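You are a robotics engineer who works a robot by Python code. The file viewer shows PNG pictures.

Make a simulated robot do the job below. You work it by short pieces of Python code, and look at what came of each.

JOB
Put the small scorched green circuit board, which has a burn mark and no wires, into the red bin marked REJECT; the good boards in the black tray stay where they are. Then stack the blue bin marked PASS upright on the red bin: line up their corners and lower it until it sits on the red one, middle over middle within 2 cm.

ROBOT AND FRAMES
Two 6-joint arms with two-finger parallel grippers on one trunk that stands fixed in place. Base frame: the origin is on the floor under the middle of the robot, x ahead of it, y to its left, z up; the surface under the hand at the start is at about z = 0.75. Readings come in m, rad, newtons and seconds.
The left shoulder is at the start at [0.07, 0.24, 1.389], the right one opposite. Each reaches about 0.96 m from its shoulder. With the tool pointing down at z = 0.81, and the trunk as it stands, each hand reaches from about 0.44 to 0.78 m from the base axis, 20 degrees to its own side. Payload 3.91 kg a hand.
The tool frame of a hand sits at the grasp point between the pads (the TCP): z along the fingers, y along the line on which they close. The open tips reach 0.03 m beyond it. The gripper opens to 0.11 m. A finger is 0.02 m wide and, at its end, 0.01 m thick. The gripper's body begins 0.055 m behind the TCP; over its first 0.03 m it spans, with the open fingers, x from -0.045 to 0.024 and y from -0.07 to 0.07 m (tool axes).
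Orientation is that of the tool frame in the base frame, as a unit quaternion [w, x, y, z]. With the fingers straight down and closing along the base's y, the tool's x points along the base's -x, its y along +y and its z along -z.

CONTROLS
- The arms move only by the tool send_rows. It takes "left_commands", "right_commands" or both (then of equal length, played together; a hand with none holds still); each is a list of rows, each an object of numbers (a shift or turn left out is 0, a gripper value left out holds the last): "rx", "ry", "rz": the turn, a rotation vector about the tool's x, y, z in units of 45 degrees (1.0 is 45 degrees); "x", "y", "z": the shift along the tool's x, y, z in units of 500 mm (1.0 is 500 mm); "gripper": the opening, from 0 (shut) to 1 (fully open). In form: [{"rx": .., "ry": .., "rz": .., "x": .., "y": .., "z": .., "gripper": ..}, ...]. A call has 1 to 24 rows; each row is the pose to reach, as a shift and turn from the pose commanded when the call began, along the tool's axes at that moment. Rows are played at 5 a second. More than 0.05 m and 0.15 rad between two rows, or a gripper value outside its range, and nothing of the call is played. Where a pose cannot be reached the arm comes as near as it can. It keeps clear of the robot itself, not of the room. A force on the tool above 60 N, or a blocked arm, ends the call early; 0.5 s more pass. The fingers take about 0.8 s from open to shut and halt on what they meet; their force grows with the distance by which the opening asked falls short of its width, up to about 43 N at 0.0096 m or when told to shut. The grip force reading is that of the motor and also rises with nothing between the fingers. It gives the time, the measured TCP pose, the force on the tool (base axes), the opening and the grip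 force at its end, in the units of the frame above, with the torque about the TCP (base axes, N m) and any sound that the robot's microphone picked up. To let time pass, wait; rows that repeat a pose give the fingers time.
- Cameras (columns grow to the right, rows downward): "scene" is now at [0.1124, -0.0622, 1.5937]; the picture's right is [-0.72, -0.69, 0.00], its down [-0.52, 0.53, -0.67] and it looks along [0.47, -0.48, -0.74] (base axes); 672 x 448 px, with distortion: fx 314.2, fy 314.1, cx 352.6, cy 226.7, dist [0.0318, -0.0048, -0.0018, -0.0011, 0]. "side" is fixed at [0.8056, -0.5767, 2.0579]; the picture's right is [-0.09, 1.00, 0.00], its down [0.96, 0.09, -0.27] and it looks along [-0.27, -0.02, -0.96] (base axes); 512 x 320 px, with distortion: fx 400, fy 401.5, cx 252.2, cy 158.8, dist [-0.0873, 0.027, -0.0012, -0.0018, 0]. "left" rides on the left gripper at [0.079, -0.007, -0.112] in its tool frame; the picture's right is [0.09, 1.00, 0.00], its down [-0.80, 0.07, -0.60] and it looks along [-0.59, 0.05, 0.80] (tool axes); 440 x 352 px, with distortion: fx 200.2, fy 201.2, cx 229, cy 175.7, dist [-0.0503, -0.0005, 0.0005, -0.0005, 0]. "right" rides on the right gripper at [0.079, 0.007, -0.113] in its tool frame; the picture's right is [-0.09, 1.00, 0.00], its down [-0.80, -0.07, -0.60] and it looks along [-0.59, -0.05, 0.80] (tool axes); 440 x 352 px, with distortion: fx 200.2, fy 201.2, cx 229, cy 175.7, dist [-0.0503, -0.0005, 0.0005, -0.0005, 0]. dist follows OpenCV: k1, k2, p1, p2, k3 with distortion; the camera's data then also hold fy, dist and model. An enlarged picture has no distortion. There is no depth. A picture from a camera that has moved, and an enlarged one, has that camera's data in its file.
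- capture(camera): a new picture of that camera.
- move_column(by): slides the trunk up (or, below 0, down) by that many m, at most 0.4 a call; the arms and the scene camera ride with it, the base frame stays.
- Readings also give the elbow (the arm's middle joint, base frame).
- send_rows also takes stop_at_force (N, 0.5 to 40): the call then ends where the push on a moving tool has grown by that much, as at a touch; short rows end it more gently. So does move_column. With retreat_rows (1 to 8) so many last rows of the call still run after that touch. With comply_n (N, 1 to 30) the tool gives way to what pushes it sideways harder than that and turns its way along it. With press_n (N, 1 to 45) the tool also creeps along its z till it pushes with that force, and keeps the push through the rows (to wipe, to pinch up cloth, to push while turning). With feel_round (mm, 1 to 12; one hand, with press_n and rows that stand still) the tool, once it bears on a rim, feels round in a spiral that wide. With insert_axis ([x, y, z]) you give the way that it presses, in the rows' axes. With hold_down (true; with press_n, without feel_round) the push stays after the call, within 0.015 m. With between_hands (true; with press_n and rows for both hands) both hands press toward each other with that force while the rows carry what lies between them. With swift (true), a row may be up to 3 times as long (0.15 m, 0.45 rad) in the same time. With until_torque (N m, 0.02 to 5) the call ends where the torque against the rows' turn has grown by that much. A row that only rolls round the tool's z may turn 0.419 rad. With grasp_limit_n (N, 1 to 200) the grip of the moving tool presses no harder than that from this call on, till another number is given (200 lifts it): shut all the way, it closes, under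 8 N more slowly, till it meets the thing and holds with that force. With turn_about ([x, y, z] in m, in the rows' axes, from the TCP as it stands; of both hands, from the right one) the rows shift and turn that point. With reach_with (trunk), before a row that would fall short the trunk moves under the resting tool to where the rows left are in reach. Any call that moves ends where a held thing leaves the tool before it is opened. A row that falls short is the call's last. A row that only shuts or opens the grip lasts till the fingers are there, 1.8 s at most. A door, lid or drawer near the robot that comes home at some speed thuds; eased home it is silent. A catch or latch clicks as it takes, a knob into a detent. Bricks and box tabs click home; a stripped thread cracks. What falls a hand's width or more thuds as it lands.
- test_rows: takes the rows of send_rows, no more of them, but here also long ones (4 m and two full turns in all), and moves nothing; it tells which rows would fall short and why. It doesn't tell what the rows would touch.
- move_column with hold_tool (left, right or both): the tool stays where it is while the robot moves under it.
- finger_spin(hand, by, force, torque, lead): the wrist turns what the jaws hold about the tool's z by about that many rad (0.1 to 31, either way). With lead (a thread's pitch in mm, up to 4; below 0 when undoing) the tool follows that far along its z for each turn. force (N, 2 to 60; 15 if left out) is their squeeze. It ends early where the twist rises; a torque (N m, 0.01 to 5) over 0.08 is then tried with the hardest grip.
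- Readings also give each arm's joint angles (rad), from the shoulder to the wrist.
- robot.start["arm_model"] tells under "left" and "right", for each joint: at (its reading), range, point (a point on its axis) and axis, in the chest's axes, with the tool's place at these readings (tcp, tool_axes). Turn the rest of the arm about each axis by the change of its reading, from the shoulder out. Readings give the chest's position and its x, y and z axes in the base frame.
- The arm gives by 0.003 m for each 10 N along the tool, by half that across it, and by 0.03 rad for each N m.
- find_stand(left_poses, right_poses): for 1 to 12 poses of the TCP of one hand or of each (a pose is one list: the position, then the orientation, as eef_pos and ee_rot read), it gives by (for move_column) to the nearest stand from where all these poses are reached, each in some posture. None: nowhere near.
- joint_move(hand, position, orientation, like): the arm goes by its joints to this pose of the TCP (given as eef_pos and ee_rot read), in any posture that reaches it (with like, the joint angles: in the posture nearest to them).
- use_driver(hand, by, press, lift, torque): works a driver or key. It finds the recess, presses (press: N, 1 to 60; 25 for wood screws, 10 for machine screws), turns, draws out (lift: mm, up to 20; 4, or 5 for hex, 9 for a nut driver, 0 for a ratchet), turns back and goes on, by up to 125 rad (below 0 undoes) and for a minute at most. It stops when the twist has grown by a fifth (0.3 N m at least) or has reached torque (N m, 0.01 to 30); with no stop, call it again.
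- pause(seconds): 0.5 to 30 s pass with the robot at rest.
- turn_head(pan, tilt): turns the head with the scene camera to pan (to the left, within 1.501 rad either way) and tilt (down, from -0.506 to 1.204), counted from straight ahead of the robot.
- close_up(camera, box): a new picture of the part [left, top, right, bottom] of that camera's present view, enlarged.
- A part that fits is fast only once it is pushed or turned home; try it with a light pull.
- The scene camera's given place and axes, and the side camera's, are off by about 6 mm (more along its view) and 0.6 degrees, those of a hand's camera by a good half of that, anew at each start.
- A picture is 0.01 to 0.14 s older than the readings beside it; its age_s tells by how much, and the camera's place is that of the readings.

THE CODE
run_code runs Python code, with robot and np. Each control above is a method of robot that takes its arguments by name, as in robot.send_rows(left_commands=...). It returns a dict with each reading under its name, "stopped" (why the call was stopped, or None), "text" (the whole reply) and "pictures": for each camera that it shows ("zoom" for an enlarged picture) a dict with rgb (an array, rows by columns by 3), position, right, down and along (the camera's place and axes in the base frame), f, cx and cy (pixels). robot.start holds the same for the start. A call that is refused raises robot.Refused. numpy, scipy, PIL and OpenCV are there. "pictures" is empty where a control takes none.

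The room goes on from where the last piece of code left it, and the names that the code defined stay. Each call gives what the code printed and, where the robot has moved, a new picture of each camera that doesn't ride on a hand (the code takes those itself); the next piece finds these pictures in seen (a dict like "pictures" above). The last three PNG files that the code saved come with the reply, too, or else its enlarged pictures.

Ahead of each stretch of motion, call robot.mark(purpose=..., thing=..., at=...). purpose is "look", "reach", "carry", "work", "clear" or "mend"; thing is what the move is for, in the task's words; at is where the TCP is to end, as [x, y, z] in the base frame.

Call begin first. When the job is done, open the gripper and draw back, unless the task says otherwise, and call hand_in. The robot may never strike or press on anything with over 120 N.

Request:
begin()

```text
The code runs in /workdir/runs/start0.
t: 0.0
left_eef_pos: [0.725, 0.239, 0.9944]
left_ee_rot: [-0.001, 0.0, 1.0, 0.001]
left_force: [-0.2, -0.1, -0.7]
left_moment: [0.0, 0.0, -0.01]
left_finger_gap: 0.1101
left_gripper_force: 0.0
left_joint angles: [0.768, 0.002, 0.0, 1.079, 0.002, -1.845, 0.0]
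left_elbow: [0.3721, 0.2373, 1.107]
right_eef_pos: [0.4385, -0.5728, 1.1129]
right_ee_rot: [-0.001, 0.0, 1.0, 0.001]
right_force: [0.0, 0.1, 0.2]
right_moment: [0.0, -0.01, 0.02]
right_finger_gap: 0.11
right_gripper_force: 0.0
right_joint angles: [-0.318, 1.676, 0.0, 1.84, 1.583, -1.236, 0.284]
right_elbow: [0.1038, -0.6477, 1.4231]
trunk travel left (down, up): [-0.884, 0.056]
chest position: [0.0043, -0.0018, 1.3888]
chest axes: [[1.0, 0.0, -0.003], [0.0, 1.0, 0.0016], [0.003, -0.0016, 1.0]]
head pan, tilt: [-0.803, 0.831]
at 0 s; pictures: scene, side
```

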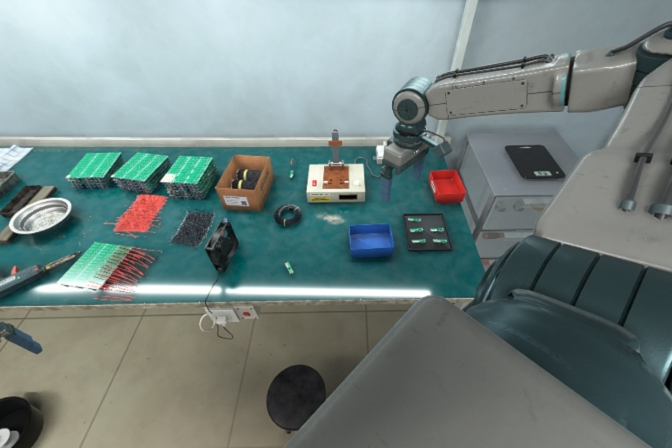

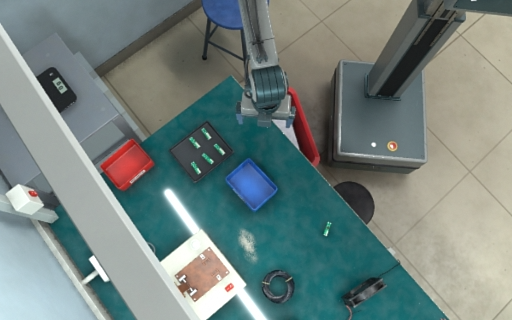

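```python
from PIL import Image
import cv2, json
print(robot.start.keys())
print(robot.start["arm_model"])
for k,p in robot.start["pictures"].items():
    print(k,{a:b for a,b in p.items() if a!='rgb'})
def zoom(cam,box,name):
    r=robot.close_up(camera=cam,box=box)
    p=r["pictures"]["zoom"]
    Image.fromarray(p["rgb"]).save(name+".png")
    print(name,p['rgb'].shape,{a:b for a,b in p.items() if a!='rgb'})
    return p
z1=zoom("scene",[260,245,320,290],"z1")
z2=zoom("scene",[330,150,490,270],"z2")
z3=zoom("side",[90,105,290,230],"z3")
```

```text
dict_keys(['stopped', 'text', 't', 'left_eef_pos', 'left_ee_rot', 'left_force', 'left_moment', 'left_finger_gap', 'left_gripper_force', 'left_joint angles', 'left_elbow', 'right_eef_pos', 'right_ee_rot', 'right_force', 'right_moment', 'right_finger_gap', 'right_gripper_force', 'right_joint angles', 'right_elbow', 'trunk travel left (down, up)', 'chest position', 'chest axes', 'head pan, tilt', 'pictures', 'arm_model'])
{'left': {'at': [0.76829, 0.00122, 0.0, 1.07896, 0.0014, -1.84534, -0.00052], 'range': [[-1.15192, 2.96706], [-0.40143, 2.56563], [0.0, 0.0], [0.03491, 2.51327], [-2.86234, 2.86234], [-2.00713, 2.00713], [-3.00197, 3.00197]], 'point': [[0.0659, 0.168, 0.0006], [0.0659, 0.2422, 0.0005], [0.1516, 0.2422, -0.0877], [0.366, 0.2423, -0.2795], [0.4823, 0.2424, -0.267], [0.7176, 0.2426, -0.1994], [0.7178, 0.2425, -0.2544]], 'axis': [[0.0, -1.0, 0.0016], [0.717, 0.0011, 0.6971], [0.0, 0.0, 0.0], [0.0008, -1.0, 0.0007], [-0.9612, -0.001, -0.2759], [0.0004, -1.0, 0.002], [-0.0049, 0.002, 1.0]], 'slides': [False, False, False, False, False, False, False], 'tcp': [0.7185, 0.2422, -0.3894], 'tool_axes': [[-1.0, 0.0, -0.0049], [0.0001, 1.0, -0.002], [0.0049, -0.002, -1.0]]}, 'right': {'at': [-0.318, 1.67621, 0.0, 1.8394, 1.58371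, -1.23499, 0.28362], 'range': [[-1.15192, 2.96706], [-0.40143, 2.56563], [0.0, 0.0], [0.03491, 2.51327], [-2.86234, 2.86234], [-2.00713, 2.00713], [-3.00197, 3.00197]], 'point': [[0.0659, -0.1636, 0.0011], [0.0659, -0.2378, 0.0013], [0.0699, -0.3601, 0.0138], [0.0983, -0.6455, 0.0367], [0.2086, -0.6343, -0.0005], [0.4308, -0.5698, -0.0802], [0.4311, -0.5699, -0.1352]], 'axis': [[0.0, -1.0, 0.0016], [-0.9508, 0.0005, 0.3098], [0.0, 0.0, 0.0], [0.3081, 0.1067, 0.9454], [0.908, 0.2635, -0.3257], [0.2798, -0.96, 0.0035], [0.0049, -0.0022, -1.0]], 'slides': [False, False, False, False, False, False, False], 'tcp': [0.4318, -0.5702, -0.2702], 'tool_axes': [[-1.0, 0.0001, -0.0049], [0.0001, 1.0, -0.0022], [0.0049, -0.0022, -1.0]]}}
scene {'position': array([ 0.1124, -0.0622,  1.5937]), 'right': array([-0.7193, -0.6947,  0.001 ]), 'down': array([-0.5152,  0.5325, -0.6715]), 'along': array([ 0.466 , -0.4836, -0.741 ]), 'f': 314.2, 'cx': 352.6, 'cy': 226.7, 'fy': 314.1, 'dist': array([ 0.0318, -0.0048, -0.0018, -0.0011,  0.    ]), 'model': 'radial', 'age_s': 0.036}
right {'position': array([ 0.3595, -0.5686,  1.2257]), 'right': array([ 8.91e-02,  9.96e-01, -8.00e-04]), 'down': array([ 0.8008, -0.0711,  0.5947]), 'along': array([ 0.5923, -0.0537, -0.804 ]), 'f': 200.2, 'cx': 229.0, 'cy': 175.7, 'fy': 201.2, 'dist': array([-0.0503, -0.0005,  0.0005, -0.0005,  0.    ]), 'model': 'radial', 'age_s': 0.024}
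left {'position': array([0.6461, 0.2328, 1.1077]), 'right': array([-0.0877,  0.9961,  0.0019]), 'down': array([0.8022, 0.0695, 0.5931]), 'along': array([ 0.5906,  0.0535, -0.8051]), 'f': 200.2, 'cx': 229.0, 'cy': 175.7, 'fy': 201.2, 'dist': array([-0.0503, -0.0005,  0.0005, -0.0005,  0.    ]), 'model': 'radial', 'age_s': 0.043}
side {'position': array([ 0.8056, -0.5767,  2.0579]), 'right': array([-0.0897,  0.996 ,  0.    ]), 'down': array([ 0.9595,  0.0864, -0.2682]), 'along': array([-0.2671, -0.0241, -0.9634]), 'f': 400.0, 'cx': 252.2, 'cy': 158.8, 'fy': 401.5, 'dist': array([-0.0873,  0.027 , -0.0012, -0.0018,  0.    ]), 'model': 'radial', 'age_s': 0.02}
z1 (448, 672, 3) {'position': array([ 0.1124, -0.0622,  1.5937]), 'right': array([-0.7193, -0.6947,  0.001 ]), 'down': array([-0.5152,  0.5325, -0.6715]), 'along': array([ 0.466 , -0.4836, -0.741 ]), 'f': 3131.4, 'cx': 957.8, 'cy': -182.6, 'age_s': 0.036}
z2 (448, 672, 3) {'position': array([ 0.1124, -0.0622,  1.5937]), 'right': array([-0.7193, -0.6947,  0.001 ]), 'down': array([-0.5152,  0.5325, -0.6715]), 'along': array([ 0.466 , -0.4836, -0.741 ]), 'f': 1175.6, 'cx': 122.1, 'cy': 285.8, 'age_s': 0.036}
z3 (320, 512, 3) {'position': array([ 0.8056, -0.5767,  2.0579]), 'right': array([-0.0897,  0.996 ,  0.    ]), 'down': array([ 0.9595,  0.0864, -0.2682]), 'along': array([-0.2671, -0.0241, -0.9634]), 'f': 1011.1, 'cx': 415.9, 'cy': 137.3, 'age_s': 0.02}
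at 0 s; pictures: z1.png, z2.png, z3.png
```

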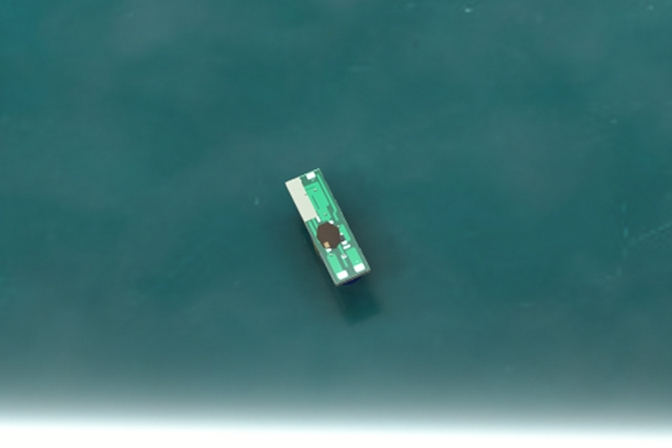

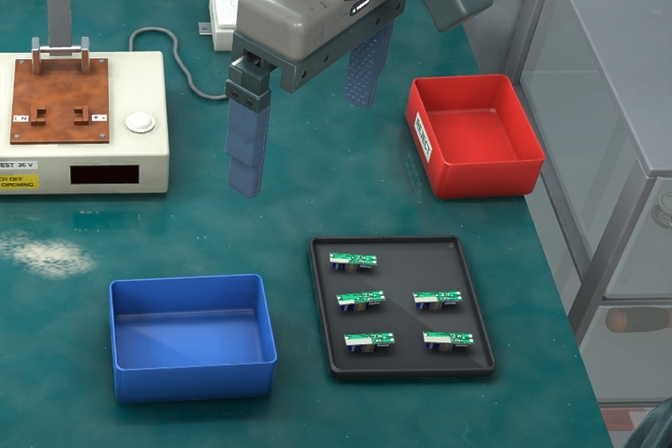

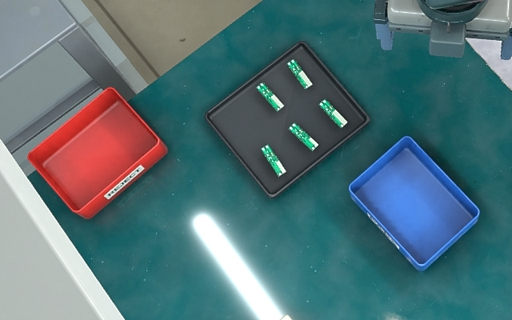

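```python
z4=zoom("scene",[262,145,322,185],"z4")
z5=zoom("side",[303,213,351,243],"z5")
r=robot.capture(camera="right"); pr0=r["pictures"]["right"]; Image.fromarray(pr0["rgb"]).resize((880,704),Image.LANCZOS).save("r0.png")
```

```text
z4 (448, 672, 3) {'position': array([ 0.1124, -0.0622,  1.5937]), 'right': array([-0.7193, -0.6947,  0.001 ]), 'down': array([-0.5152,  0.5325, -0.6715]), 'along': array([ 0.466 , -0.4836, -0.741 ]), 'f': 3522.0, 'cx': 1012.1, 'cy': 912.4, 'age_s': 0.036}
z5 (320, 512, 3) {'position': array([ 0.8056, -0.5767,  2.0579]), 'right': array([-0.0897,  0.996 ,  0.    ]), 'down': array([ 0.9595,  0.0864, -0.2682]), 'along': array([-0.2671, -0.0241, -0.9634]), 'f': 4174.1, 'cx': -531.5, 'cy': -565.7, 'age_s': 0.02}
at 0 s; pictures: z4.png, z5.png, r0.png
```

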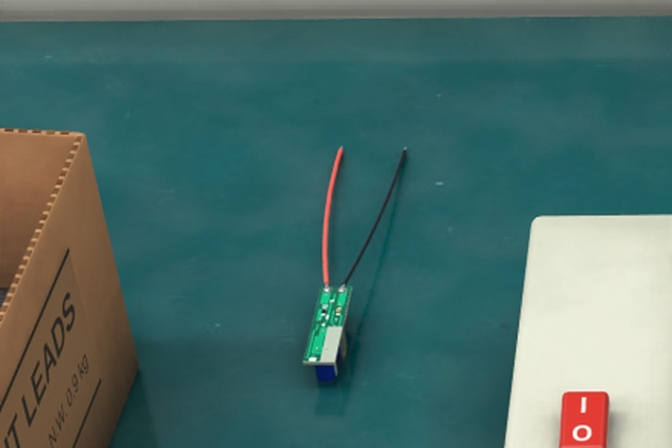

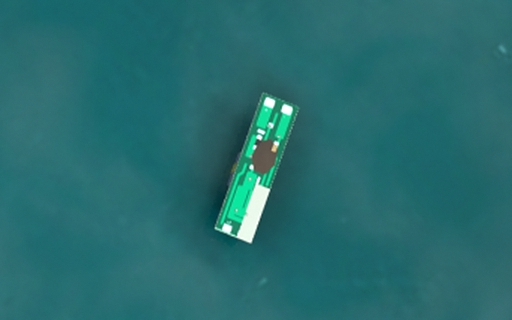

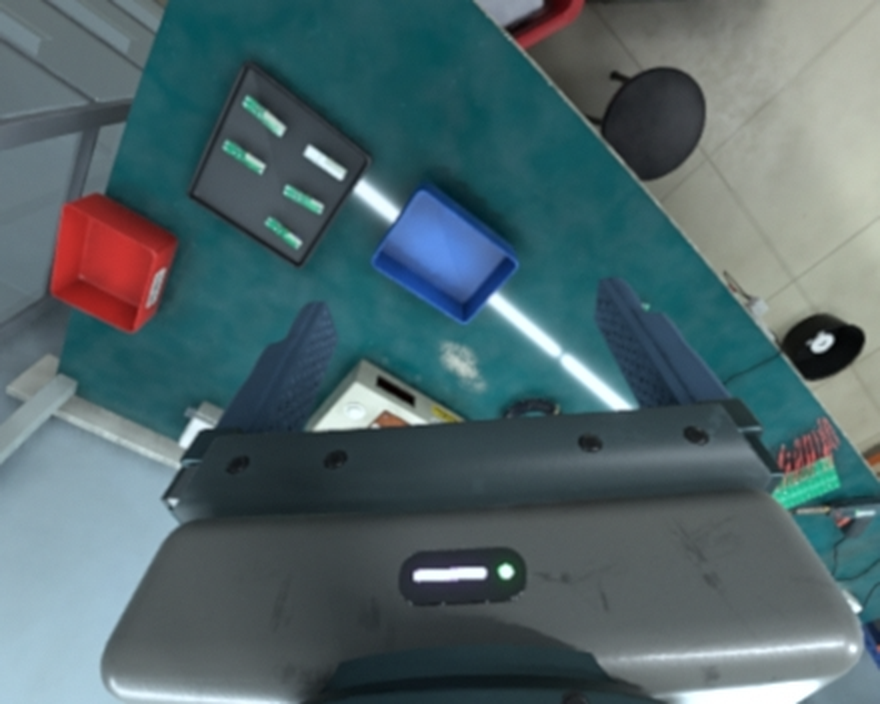

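```python
b1=zoom("scene",[335,215,410,265],"b1")
b2=zoom("side",[204,155,300,215],"b2")
```

```text
b1 (448, 672, 3) {'position': array([ 0.1124, -0.0622,  1.5937]), 'right': array([-0.7193, -0.6947,  0.001 ]), 'down': array([-0.5152,  0.5325, -0.6715]), 'along': array([ 0.466 , -0.4836, -0.741 ]), 'f': 2814.2, 'cx': 157.7, 'cy': 104.5, 'age_s': 0.036}
b2 (320, 512, 3) {'position': array([ 0.8056, -0.5767,  2.0579]), 'right': array([-0.0897,  0.996 ,  0.    ]), 'down': array([ 0.9595,  0.0864, -0.2682]), 'along': array([-0.2671, -0.0241, -0.9634]), 'f': 2126.9, 'cx': 256.6, 'cy': 20.6, 'age_s': 0.02}
at 0 s; pictures: b1.png, b2.png
```

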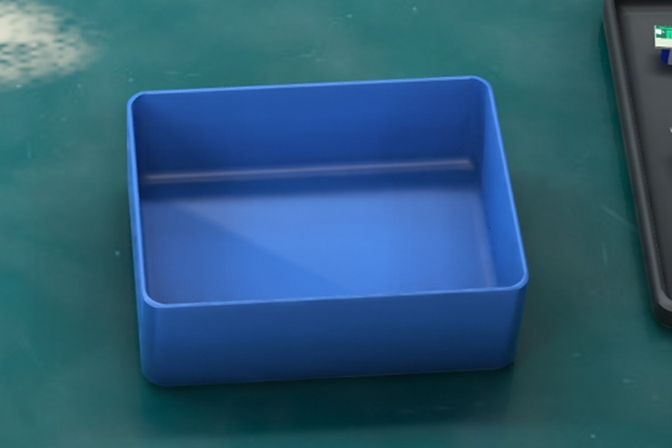

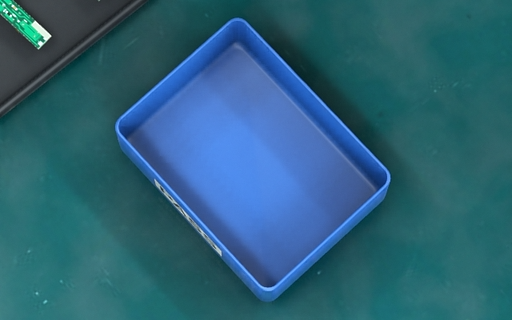

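```python
r1=zoom("scene",[410,160,485,210],"r1")
r2=zoom("side",[80,135,176,195],"r2")
```

```text
r1 (448, 672, 3) {'position': array([ 0.1124, -0.0622,  1.5937]), 'right': array([-0.7193, -0.6947,  0.001 ]), 'down': array([-0.5152,  0.5325, -0.6715]), 'along': array([ 0.466 , -0.4836, -0.741 ]), 'f': 2818.7, 'cx': -512.4, 'cy': 596.0, 'age_s': 0.036}
r2 (320, 512, 3) {'position': array([ 0.8056, -0.5767,  2.0579]), 'right': array([-0.0897,  0.996 ,  0.    ]), 'down': array([ 0.9595,  0.0864, -0.2682]), 'along': array([-0.2671, -0.0241, -0.9634]), 'f': 2082.3, 'cx': 909.4, 'cy': 126.8, 'age_s': 0.02}
at 0 s; pictures: r1.png, r2.png
```

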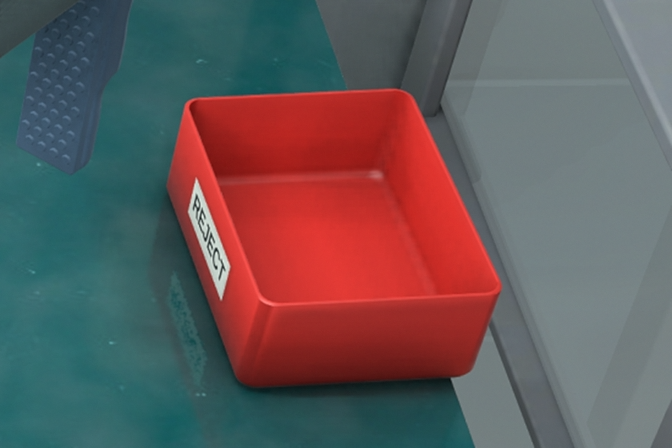

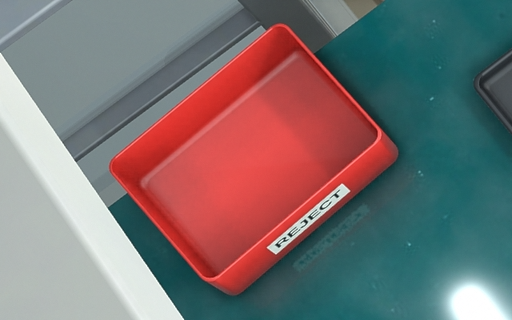

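```python
from scipy.spatial.transform import Rotation as R
from scipy.optimize import least_squares
np.set_printoptions(precision=4,suppress=True,linewidth=150)
def Kof(p): return np.array([[p['f'],0,p['cx']],[0,p.get('fy',p['f']),p['cy']],[0,0,1.]])
def Aof(p): return np.array([p['right'],p['down'],p['along']],float)
def ray(p,u,v):
    d=p.get('dist',None)
    if d is None: x,y=(u-p['cx'])/p['f'],(v-p['cy'])/p.get('fy',p['f'])
    else: x,y=cv2.undistortPoints(np.array([[[u,v]]],float),Kof(p),np.array(d,float))[0,0]
    r=Aof(p).T@np.array([x,y,1.]); return np.array(p['position'],float),r/np.linalg.norm(r)
def onz(p,u,v,z):
    o,r=ray(p,u,v); return o+r*(z-o[2])/r[2]
def proj(p,X):
    X=np.atleast_2d(np.array(X,float)); c=(X-p['position'])@Aof(p).T
    d=p.get('dist',None)
    uv,_=cv2.projectPoints(c,np.zeros(3),np.zeros(3),Kof(p),np.zeros(5) if d is None else np.array(d,float))
    return uv[:,0]
def tri(*obs):
    M=np.zeros((3,3));b=np.zeros(3);rs=[]
    for p,u,v in obs:
        o,r=ray(p,u,v);P=np.eye(3)-np.outer(r,r);M+=P;b+=P@o;rs.append((o,P))
    X=np.linalg.solve(M,b); return X,[round(float(np.linalg.norm(P@(X-o))),4) for o,P in rs]
print("board")
for a,b in [((285,182),(252,243)),((319,168),(214,229)),((371,270),(263,92)),((336,286),(299,105)),((329,236),(264,157))]:
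    print(tri((z1,*a),(z5,*b)))
print("blue")
for a,b in [((132,96),(268,291)),((485,79),(118,127)),((525,285),(238,19)),((152,305),(389,178))]:
    print(tri((b1,*a),(b2,*b)))
print("red")
for a,b in [((188,101),(209,281)),((407,92),(110,165)),((499,290),(279,25)),((268,304),(383,135))]:
    print(tri((r1,*a),(r2,*b)))
print("red bottom"); print(tri((r1,243,385),(r2,398,155)), tri((r1,167,188),(r2,233,295)))
```

```text
board
(array([ 0.6821, -0.3433,  0.7574]), [0.0039, 0.0039])
(array([ 0.679 , -0.3549,  0.7567]), [0.0041, 0.0041])
(array([ 0.6357, -0.3416,  0.7565]), [0.004, 0.004])
(array([ 0.6388, -0.3301,  0.7565]), [0.0042, 0.0042])
(array([ 0.6556, -0.3404,  0.7565]), [0.004, 0.004])
blue
(array([ 0.6235, -0.5837,  0.7938]), [0.0037, 0.0037])
(array([ 0.5318, -0.6841,  0.7943]), [0.0029, 0.0029])
(array([ 0.4571, -0.6174,  0.7921]), [0.0034, 0.0034])
(array([ 0.5482, -0.5169,  0.7917]), [0.0036, 0.0036])
red
(array([ 0.5951, -1.0271,  0.7951]), [0.0034, 0.0034])
(array([ 0.5274, -1.1026,  0.7946]), [0.003, 0.003])
(array([ 0.4267, -1.0131,  0.7937]), [0.0033, 0.0033])
(array([ 0.4924, -0.9358,  0.7943]), [0.0027, 0.0027])
red bottom
(array([ 0.4934, -0.9371,  0.7458]), [0.0035, 0.0035]) (array([ 0.5949, -1.0277,  0.7443]), [0.0044, 0.0044])
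at 0 s; pictures: none, as the robot has not moved
```

```python
b3=zoom("right",[172,85,272,165],"b3")
r3=zoom("right",[8,90,108,170],"r3")
g1=zoom("scene",[355,135,475,215],"g1")
```

```text
b3 (351, 440, 3) {'position': array([ 0.3595, -0.5686,  1.2257]), 'right': array([ 0.0891,  0.996 , -0.0008]), 'down': array([ 0.8008, -0.0711,  0.5947]), 'along': array([ 0.5923, -0.0537, -0.804 ]), 'f': 866.3, 'cx': 250.7, 'cy': 396.5, 'age_s': 0.024}
r3 (351, 440, 3) {'position': array([ 0.3595, -0.5686,  1.2257]), 'right': array([ 0.0891,  0.996 , -0.0008]), 'down': array([ 0.8008, -0.0711,  0.5947]), 'along': array([ 0.5923, -0.0537, -0.804 ]), 'f': 746.7, 'cx': 899.5, 'cy': 360.2, 'age_s': 0.024}
g1 (448, 672, 3) {'position': array([ 0.1124, -0.0622,  1.5937]), 'right': array([-0.7193, -0.6947,  0.001 ]), 'down': array([-0.5152,  0.5325, -0.6715]), 'along': array([ 0.466 , -0.4836, -0.741 ]), 'f': 1764.6, 'cx': -13.2, 'cy': 513.1, 'age_s': 0.036}
at 0 s; pictures: b3.png, r3.png, g1.png
```

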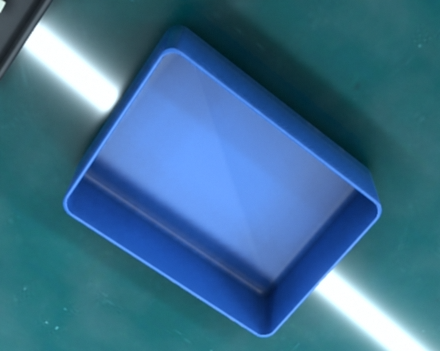

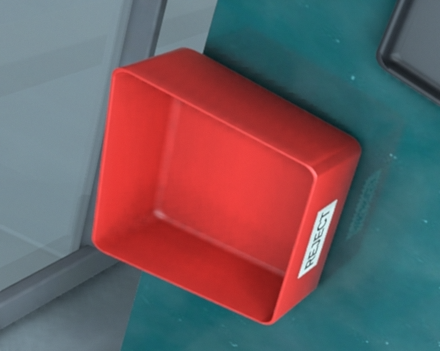

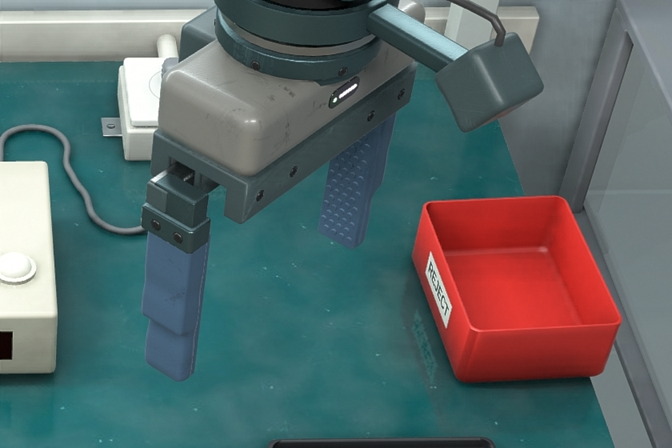

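```python
AM=robot.start['arm_model']['right']
def fk(q,chest=None,full=False):
    Rm=np.eye(3);t=np.zeros(3);pts=[]
    for i in range(7):
        a=np.array(AM['axis'][i]);p=np.array(AM['point'][i])
        pts.append(Rm@p+t)
        if np.linalg.norm(a)<.5: continue
        Ri=R.from_rotvec(a/np.linalg.norm(a)*(q[i]-AM['at'][i])).as_matrix()
        t=Rm@(p-Ri@p)+t;Rm=Rm@Ri
    P=Rm@np.array(AM['tcp'])+t;T=Rm@np.array(AM['tool_axes']).T
    C=np.array(robot.start['chest axes']).T
    c=np.array(robot.start['chest position'],float)
    if chest is not None: c[2]=chest
    if full: return C@P+c,C@T,[C@x+c for x in pts]
    return C@P+c,C@T
print(fk(robot.start['right_joint angles']))
lo=np.array([r[0] for r in AM['range']]);hi=np.array([r[1] for r in AM['range']]);idx=[0,1,3,4,5,6]
def ik(P,T,chest,q0):
    def f(x):
        q=np.zeros(7);q[idx]=x;p,t=fk(q,chest)
        return np.r_[p-P,0.2*R.from_matrix(t@T.T).as_rotvec()]
    s=least_squares(f,np.clip(np.array(q0)[idx],lo[idx]+1e-4,hi[idx]-1e-4),bounds=(lo[idx],hi[idx]))
    q=np.zeros(7);q[idx]=s.x;return q,np.linalg.norm(s.fun)
R0=np.diag([-1.,1,-1])
def ori(yaw,lean):
    # yaw: heading of -tool x; lean: fingers swing out toward that heading
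    return R.from_euler('z',yaw,degrees=True).as_matrix()@R.from_euler('y',-lean,degrees=True).as_matrix()@R0
def quat(T):
    x,y,z,w=R.from_matrix(T).as_quat();return [w,x,y,z]
def mat(q): return R.from_quat([q[1],q[2],q[3],q[0]]).as_matrix()
print(ori(0,30))
q0=robot.start['right_joint angles']
for yaw in (-42,-55):
  for lean in (30,35,40,45,50):
    T=ori(yaw,lean);tip=np.array([0.51,-1.02,0.762]);P=tip-0.025*T[:,2]
    out=robot.find_stand(right_poses=[list(P)+quat(T)])
    print(yaw,lean,out['text'][:200])
    for ch in (1.15,1.05,0.98):
        q,e=ik(P,T,ch,q0);print('   ',ch,q,round(e,4),fk(q,ch,True)[2][3])
sd=robot.start['pictures']['side']
print([onz(sd,*a,0.745) for a in [(230,75),(447,320),(130,143)]])
Image.fromarray(robot.start['pictures']['left']['rgb']).resize((880,704),Image.LANCZOS).save('l0.png')
Image.fromarray(sd['rgb']).resize((1280,800),Image.LANCZOS).save('s0.png')
Image.fromarray(robot.start['pictures']['scene']['rgb']).resize((1344,896),Image.LANCZOS).save('sc0.png')
```

```text
(array([ 0.4351, -0.5715,  1.1163]), array([[-1.    , -0.0003,  0.0011],
       [-0.0002,  1.    , -0.0011],
       [-0.0011, -0.0011, -1.    ]]))
[[-0.866  0.     0.5  ]
 [ 0.     1.     0.   ]
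 [-0.5    0.    -0.866]]
-42 30 by: None
    1.15 [-1.1519  1.897   0.      0.8477  2.8261 -0.2801 -0.3141] 0.0938 [ 0.1984 -0.628   1.1858]
    1.05 [ 1.1702  1.0824  0.      0.1041  0.5532 -0.9254 -0.4126] 0.0241 [ 0.2551 -0.6017  0.9941]
    0.98 [ 1.358   1.0993  0.      0.1041  0.3854 -1.0307 -0.4032] 0.0189 [ 0.2564 -0.6049  0.9609]
-42 35 by: None
    1.15 [ 0.9079  1.0335  0.      0.1041  0.8434 -0.6935 -0.4761] 0.0318 [ 0.2479 -0.5918  1.0373]
    1.05 [ 1.142   1.0868  0.      0.1041  0.6306 -0.8679 -0.45  ] 0.0138 [ 0.252  -0.6025  0.9895]
    0.98 [ 1.3334  1.1063  0.      0.1041  0.4548 -0.9771 -0.4342] 0.008 [ 0.2534 -0.6061  0.9569]
-42 40 by: None
    1.15 [ 0.8767  1.0324  0.      0.1041  0.9465 -0.6285 -0.5397] 0.0237 [ 0.2446 -0.5916  1.0315]
    1.05 [ 1.1096  1.0907  0.      0.1041  0.7222 -0.8071 -0.4983] 0.0042 [ 0.2487 -0.6032  0.9843]
    0.98 [ 1.1109  1.1283  0.      0.2826  0.6609 -0.9803 -0.3896] 0.0 [ 0.2364 -0.6101  0.9206]
-42 45 by: None
    1.15 [ 0.8426  1.0299  0.      0.1041  1.0733 -0.5614 -0.6251] 0.0166 [ 0.2411 -0.5911  1.0251]
    1.05 [ 0.8223  1.1153  0.      0.3429  0.9331 -0.7883 -0.3941] 0.0 [ 0.216  -0.6078  0.9426]
    0.98 [ 0.8194  1.1741  0.      0.4977  0.8824 -0.9245 -0.2768] 0.0 [ 0.1996 -0.6178  0.8871]
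-42 50 by: None
    1.15 [ 0.806   1.0256  0.      0.1041  1.2331 -0.4942 -0.7423] 0.0107 [ 0.2375 -0.5901  1.0179]
    1.05 [ 0.6153  1.1424  0.      0.4914  1.0751 -0.6951 -0.3121] 0.0 [ 0.1849 -0.6125  0.9231]
    0.98 [ 0.6179  1.2145  0.      0.6171  1.0269 -0.8125 -0.197 ] 0.0 [ 0.1694 -0.6238  0.8757]
-55 30 by: None
    1.15 [-1.1519  1.9177  0.      0.8657  2.4923 -0.2695  0.2121] 0.0927 [ 0.2057 -0.6252  1.1891]
    1.05 [ 1.1906  1.0554  0.      0.1041  0.3841 -0.907  -0.1109] 0.0197 [ 0.2653 -0.5963  0.9942]
    0.98 [ 1.3714  1.0707  0.      0.1041  0.2318 -1.0131 -0.1156] 0.0145 [ 0.2669 -0.5994  0.9613]
-55 35 by: None
    1.15 [-1.1519  1.9105  0.      0.8889  2.3843 -0.1976  0.3135] 0.0876 [ 0.2032 -0.6262  1.1879]
    1.05 [ 1.1685  1.0551  0.      0.1041  0.4187 -0.843  -0.1219] 0.0085 [ 0.2641 -0.5963  0.9899]
    0.98 [ 1.3517  1.0724  0.      0.1041  0.2635 -0.954  -0.1251] 0.0026 [ 0.2659 -0.5997  0.9576]
-55 40 by: None
    1.15 [-1.1519  1.9027  0.      0.9134  2.1518 -0.1279  0.5385] 0.0838 [ 0.2004 -0.6273  1.1867]
    1.05 [ 0.9843  1.0658  0.      0.2683  0.5453 -0.8363 -0.0613] 0.0 [ 0.2465 -0.5984  0.9575]
    0.98 [ 0.983   1.1116  0.      0.439   0.5242 -1.0044  0.0014] 0.0 [ 0.2325 -0.6071  0.8965]
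-55 45 by: None
    1.15 [ 0.8845  0.9955  0.      0.1041  0.7004 -0.5063 -0.1613] 0.0095 [ 0.2554 -0.5836  1.0248]
    1.05 [ 0.7332  1.0956  0.      0.4859  0.6673 -0.7989  0.077 ] 0.0 [ 0.2106 -0.6042  0.9247]
    0.98 [ 0.7703  1.1502  0.      0.5993  0.6431 -0.9407  0.1136] 0.0 [ 0.2011 -0.6139  0.8744]
-55 50 by: -0.5
    1.15 [ 0.8535  0.9879  0.      0.1041  0.7698 -0.4153 -0.2026] 0.0026 [ 0.2534 -0.5819  1.0174]
    1.05 [ 0.5767  1.1175  0.      0.6019  0.7066 -0.7136  0.1922] 0.0 [ 0.1849 -0.6082  0.9111]
    0.98 [ 0.6038  1.1848  0.      0.7065  0.7048 -0.846   0.2247] 0.0 [ 0.1743 -0.6194  0.865 ]
[array([ 0.1356, -0.7179,  0.745 ]), array([0.9123, 0.0528, 0.745 ]), array([ 0.4233, -1.0366,  0.745 ])]
at 0 s; pictures: scene, side, l0.png, s0.png, sc0.png
```

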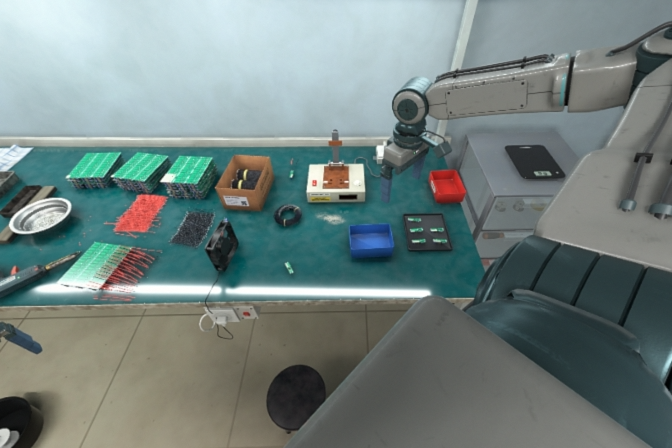

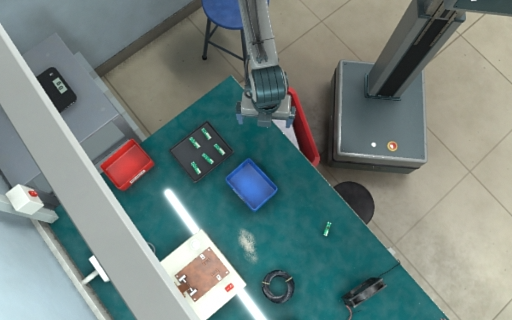

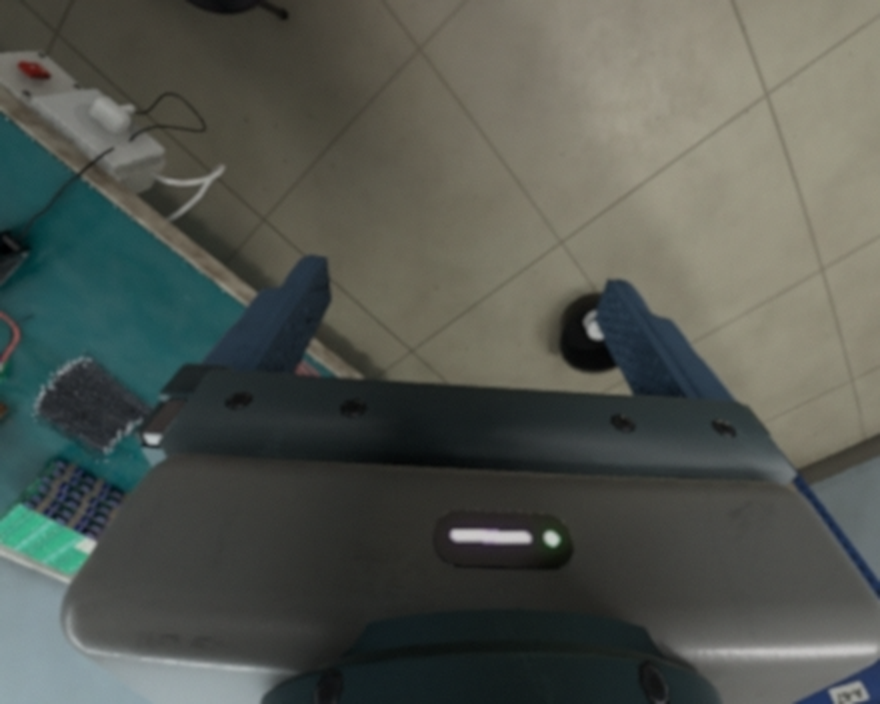

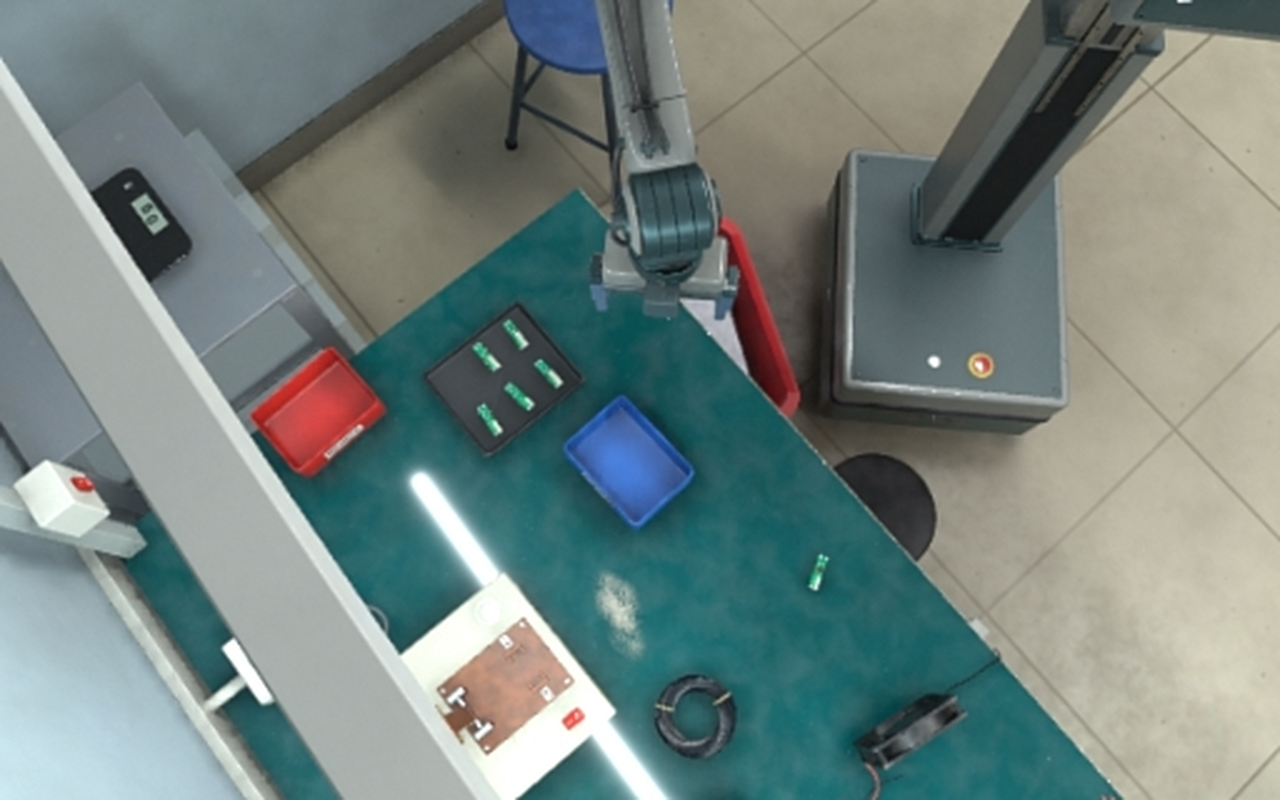

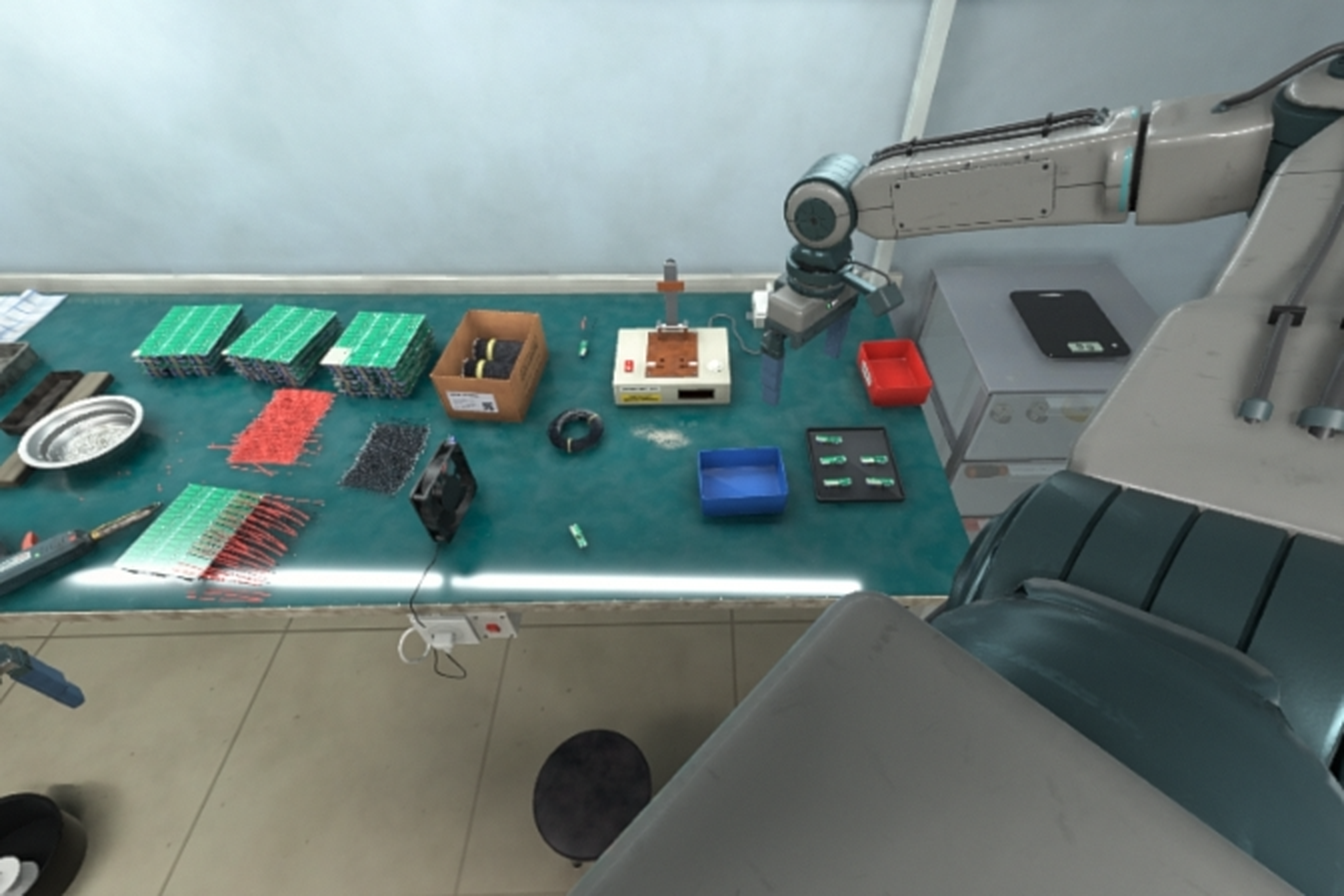

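```python
from scipy.spatial.transform import Slerp
nT=np.array([0.7044,-0.7098]);eT=np.array([0.7098,0.7044]);cT=np.array([0.1356,-0.7179])
def dtable(X):
    a=max(0,-(X[:2]-cT)@nT);b=max(0,-(X[:2]-cT)@eT);c=max(0,X[2]-0.75);return np.sqrt(a*a+b*b+c*c)
def clear(q,H):
    P,T,pts=fk(q,H,True);m=9
    for a,b in((pts[1],pts[3]),(pts[3],pts[4]),(pts[4],pts[5])):
        for s in np.linspace(0,1,10): m=min(m,dtable(a+(b-a)*s))
    return m
def sim(way,H,q,n=4):
    for (n0,p0,y0,l0),(n1,p1,y1,l1) in zip(way[:-1],way[1:]):
        for s in np.linspace(0,1,n+1)[1:]:
            P=np.array(p0)*(1-s)+np.array(p1)*s;T=ori(y0+(y1-y0)*s,l0+(l1-l0)*s)
            q,e=ik(P,T,H,q);print(n1 if s==1 else '   ',P,q[idx],round(e,4),round(clear(q,H),3))
    return q
L=45
def tcp(tip,y,l): return np.array(tip)-0.03*ori(y,l)[:,2]
way=[('pre',tcp([0.62,-0.33,0.81],-17,L),-17,L),('grasp',tcp([0.664,-0.343,0.758],-17,L),-17,L),('lift',tcp([0.66,-0.40,0.87],-20,L),-20,L),('mid',tcp([0.62,-0.75,0.87],-38,L),-38,L),('over',tcp([0.515,-1.012,0.85],-52,L),-52,L),('in',tcp([0.515,-1.012,0.763],-52,L),-52,L)]
for H in (1.09,1.05):
    print(H);q=sim(way,H,[0.5,0.2,0,2,0,-1.6,0],2)
way2=[('over',tcp([0.515,-1.012,0.87],-52,L),-52,L),('mid',[0.56,-0.8,0.88],0,L),('preb',[0.48,-0.59,0.86],47.5,L),('gb',[0.497,-0.573,0.797],47.5,L),('lift',[0.51,-0.58,0.88],47.5,L),('mid',[0.57,-0.8,0.89],0,L),('over',[0.539,-0.976,0.875],-42,L),('set',[0.539,-0.976,0.847],-42,L)]
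for H in (1.09,1.13,1.16):
    print(H);sim(way2,H,q,2)
```

```text
1.09
    [ 0.6217 -0.3303  0.8052] [ 0.3132  0.1857  1.9983 -0.0406 -1.5586  0.2937] 0.0 0.151
grasp [ 0.6437 -0.3368  0.7792] [ 0.3183  0.1864  1.8988 -0.0398 -1.4641  0.2969] 0.0 0.131
    [ 0.6419 -0.3648  0.8352] [ 0.3997  0.2826  1.9473  0.0389 -1.5975  0.3315] 0.0 0.129
lift [ 0.6401 -0.3927  0.8912] [ 0.4947  0.3808  1.9696  0.1256 -1.7149  0.3662] 0.0 0.12
    [ 0.6217 -0.5648  0.8912] [ 0.3979  0.8508  1.8045  0.4623 -1.4786  0.5953] 0.0 0.127
mid [ 0.6033 -0.7369  0.8912] [ 0.3633  1.0969  1.4702  0.6471 -1.2171  0.5776] 0.0 0.184
    [ 0.5526 -0.8661  0.8812] [ 0.3113  1.2272  1.1832  0.7969 -1.0202  0.4875] 0.0 0.221
over [ 0.5019 -0.9953  0.8712] [ 0.6644  1.1611  0.6509  0.7423 -0.9129  0.1021] 0.0 0.225
    [ 0.5019 -0.9953  0.8277] [ 0.6409  1.1235  0.5871  0.7534 -0.8296  0.078 ] 0.0 0.202
in [ 0.5019 -0.9953  0.7842] [ 0.6636  1.0761  0.481   0.7552 -0.7389  0.0166] 0.0 0.169
1.05
    [ 0.6217 -0.3303  0.8052] [ 0.3835  0.1945  2.0359 -0.0274 -1.6649  0.2819] 0.0 0.136
grasp [ 0.6437 -0.3368  0.7792] [ 0.3792  0.196   1.9426 -0.0262 -1.5674  0.2859] 0.0 0.119
    [ 0.6419 -0.3648  0.8352] [ 0.4722  0.2925  1.9758  0.0551 -1.6962  0.3209] 0.0 0.111
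lift [ 0.6401 -0.3927  0.8912] [ 0.5776  0.3869  1.9824  0.1407 -1.8072  0.352 ] 0.0 0.098
    [ 0.6217 -0.5648  0.8912] [ 0.4769  0.8655  1.8169  0.4918 -1.5604  0.5762] 0.0 0.099
mid [ 0.6033 -0.7369  0.8912] [ 0.4349  1.116   1.4826  0.6682 -1.2924  0.5516] 0.0 0.157
    [ 0.5526 -0.8661  0.8812] [ 0.3709  1.2559  1.2001  0.8127 -1.0907  0.4672] 0.0 0.198
over [ 0.5019 -0.9953  0.8712] [ 0.7223  1.1841  0.6839  0.7154 -0.9883  0.1006] 0.0 0.2
    [ 0.5019 -0.9953  0.8277] [ 0.6609  1.1585  0.647   0.7437 -0.9063  0.1013] 0.0 0.183
in [ 0.5019 -0.9953  0.7842] [ 0.6409  1.12    0.5804  0.7537 -0.8227  0.0747] 0.0 0.16
1.09
    [ 0.531  -0.8976  0.8856] [ 0.2251  1.3336  1.0166  1.3314 -0.8581 -0.1117] 0.0 0.252
mid [ 0.56 -0.8   0.88] [ 0.1436  1.3489  1.1524  1.6755 -0.9038 -0.5288] 0.0 0.254
    [ 0.52  -0.695  0.87 ] [-0.2411  1.5707  1.3058  2.3132 -0.8687 -1.0352] 0.0222 0.254
preb [ 0.48 -0.59  0.86] [-0.2711  1.5707  1.4749  2.3865 -1.0435 -1.2968] 0.0349 0.24
    [ 0.4885 -0.5815  0.8285] [-0.358   1.5707  1.5151  2.421  -0.9105 -1.3433] 0.022 0.208
gb [ 0.497 -0.573  0.797] [-0.4388  1.5707  1.5569  2.4544 -0.7775 -1.3894] 0.0066 0.179
    [ 0.5035 -0.5765  0.8385] [-0.3223  1.5707  1.5398  2.38   -0.8912 -1.285 ] 0.0139 0.221
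lift [ 0.51 -0.58  0.88] [-0.2042  1.5707  1.5277  2.317  -0.9962 -1.1905] 0.0172 0.264
    [ 0.54  -0.69   0.885] [-0.1943  1.5707  1.343   2.2442 -0.8449 -0.9538] 0.0109 0.27
mid [ 0.57 -0.8   0.89] [ 0.254   1.2992  1.1297  1.5794 -0.9801 -0.5181] 0.0 0.243
    [ 0.5545 -0.888   0.8825] [ 0.4015  1.2369  0.9509  1.2649 -0.9499 -0.2703] 0.0 0.228
over [ 0.539 -0.976  0.875] [ 0.7877  1.1126  0.5865  0.7989 -0.9246 -0.1498] 0.0 0.227
    [ 0.539 -0.976  0.861] [ 0.7749  1.1035  0.5681  0.8095 -0.8978 -0.1595] 0.0 0.22
set [ 0.539 -0.976  0.847] [ 0.7665  1.0931  0.546   0.8186 -0.8708 -0.1726] 0.0 0.212
1.13
    [ 0.531  -0.8976  0.8856] [ 0.2125  1.279   0.9851  1.3137 -0.811  -0.1439] 0.0 0.265
mid [ 0.56 -0.8   0.88] [ 0.14    1.2848  1.122   1.646  -0.8766 -0.5722] 0.0 0.263
    [ 0.52  -0.695  0.87 ] [-0.3599  1.5707  1.3225  2.4156 -0.7457 -1.1359] 0.013 0.252
preb [ 0.48 -0.59  0.86] [-0.3885  1.5707  1.485   2.4614 -0.9232 -1.4006] 0.025 0.238
    [ 0.4885 -0.5815  0.8285] [-0.4682  1.5707  1.5295  2.4977 -0.7886 -1.4479] 0.0092 0.21
gb [ 0.497 -0.573  0.797] [-0.2908  1.3554  1.5353  2.1485 -0.8683 -1.2641] 0.0 0.181
    [ 0.5035 -0.5765  0.8385] [-0.4306  1.5707  1.552   2.45   -0.7737 -1.3842] 0.002 0.222
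lift [ 0.51 -0.58  0.88] [-0.3159  1.5707  1.5349  2.3779 -0.8847 -1.2829] 0.0091 0.263
    [ 0.54  -0.69   0.885] [-0.3084  1.5707  1.3559  2.3334 -0.7286 -1.044 ] 0.003 0.269
mid [ 0.57 -0.8   0.89] [ 0.2267  1.2507  1.1021  1.5725 -0.9354 -0.5618] 0.0 0.259
    [ 0.5545 -0.888   0.8825] [ 0.3694  1.1966  0.9165  1.2726 -0.8904 -0.3069] 0.0 0.247
over [ 0.539 -0.976  0.875] [ 0.7631  1.0834  0.5236  0.8256 -0.8472 -0.1869] 0.0 0.246
    [ 0.539 -0.976  0.861] [ 0.7641  1.0711  0.4927  0.8329 -0.819  -0.2078] 0.0 0.24
set [ 0.539 -0.976  0.847] [ 0.7712  1.0577  0.4554  0.8396 -0.7897 -0.2342] 0.0 0.231
1.16
    [ 0.531  -0.8976  0.8856] [ 0.2175  1.2325  0.9516  1.297  -0.781  -0.1788] 0.0 0.27
mid [ 0.56 -0.8   0.88] [ 0.1475  1.2327  1.0904  1.6219 -0.8616 -0.6119] 0.0 0.264
    [ 0.52  -0.695  0.87 ] [-0.4441  1.5707  1.3402  2.4984 -0.6532 -1.2176] 0.0035 0.253
preb [ 0.48 -0.59  0.86] [-0.472   1.5707  1.4971  2.5216 -0.8304 -1.4803] 0.0151 0.239
    [ 0.4885 -0.5815  0.8285] [-0.4042  1.4509  1.5313  2.3255 -0.7974 -1.3788] 0.0 0.213
gb [ 0.497 -0.573  0.797] [-0.2155  1.2324  1.4913  2.0125 -0.9368 -1.2494] 0.0 0.181
    [ 0.5035 -0.5765  0.8385] [-0.2539  1.3544  1.5251  2.1318 -0.9    -1.2414] 0.0 0.223
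lift [ 0.51 -0.58  0.88] [-0.3966  1.5707  1.5436  2.4283 -0.7984 -1.3548] 0.0007 0.264
    [ 0.54  -0.69   0.885] [-0.1767  1.417   1.3436  2.096  -0.7973 -0.9636] 0.0 0.269
mid [ 0.57 -0.8   0.89] [ 0.2207  1.2075  1.0726  1.5606 -0.9103 -0.6012] 0.0 0.268
    [ 0.5545 -0.888   0.8825] [ 0.3616  1.16    0.8799  1.2732 -0.8515 -0.3455] 0.0 0.258
over [ 0.539 -0.976  0.875] [ 0.7728  1.0558  0.4495  0.8405 -0.7854 -0.2385] 0.0 0.259
    [ 0.539 -0.976  0.861] [ 0.7891  1.0414  0.4021  0.847  -0.7538 -0.2737] 0.0 0.245
set [ 0.539 -0.976  0.847] [ 0.8179  1.0259  0.3403  0.8534 -0.7187 -0.3211] 0.0 0.231
at 0 s; pictures: none, as the robot has not moved
```

```python
T=ori(-17,45);tipg=np.array([0.664,-0.343,0.758]);Ppre=tipg-0.115*T[:,2]
Phigh=Ppre+[0,0,0.33]
q,e=ik(Phigh,T,1.3888,[0.5,0.2,0,2,0,-1.6,0]);print(Phigh,q,e)
robot.mark(purpose="reach",thing="scorched green circuit board",at=[float(x) for x in Ppre])
s=robot.joint_move(hand="right",position=[float(x) for x in Phigh],orientation=[float(x) for x in quat(T)],like=[float(x) for x in q])
print(s['text'])
sA=s
if s['stopped'] is None and np.linalg.norm(np.array(s['right_eef_pos'])-Phigh)<0.01 and abs(s['chest position'][2]-1.389)<0.02:
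    s=robot.move_column(by=-0.33);print(s['text'])
pr1=robot.capture(camera="right")["pictures"]["right"];Image.fromarray(pr1["rgb"]).resize((880,704),Image.LANCZOS).save("h1.png")
```

```text
[ 0.5862 -0.3192  1.1693] [ 0.3736  0.1806  0.      2.1649 -0.0418 -1.784   0.2723] 6.833644108212464e-09
Traceback (most recent call last):
  File "code9", line 6, in <module>
    s=robot.joint_move(hand="right",position=[float(x) for x in Phigh],orientation=[float(x) for x in quat(T)],like=[float(x) for x in q])
Refused: it found no way there; nothing moved
at 0 s; pictures: scene, side
```

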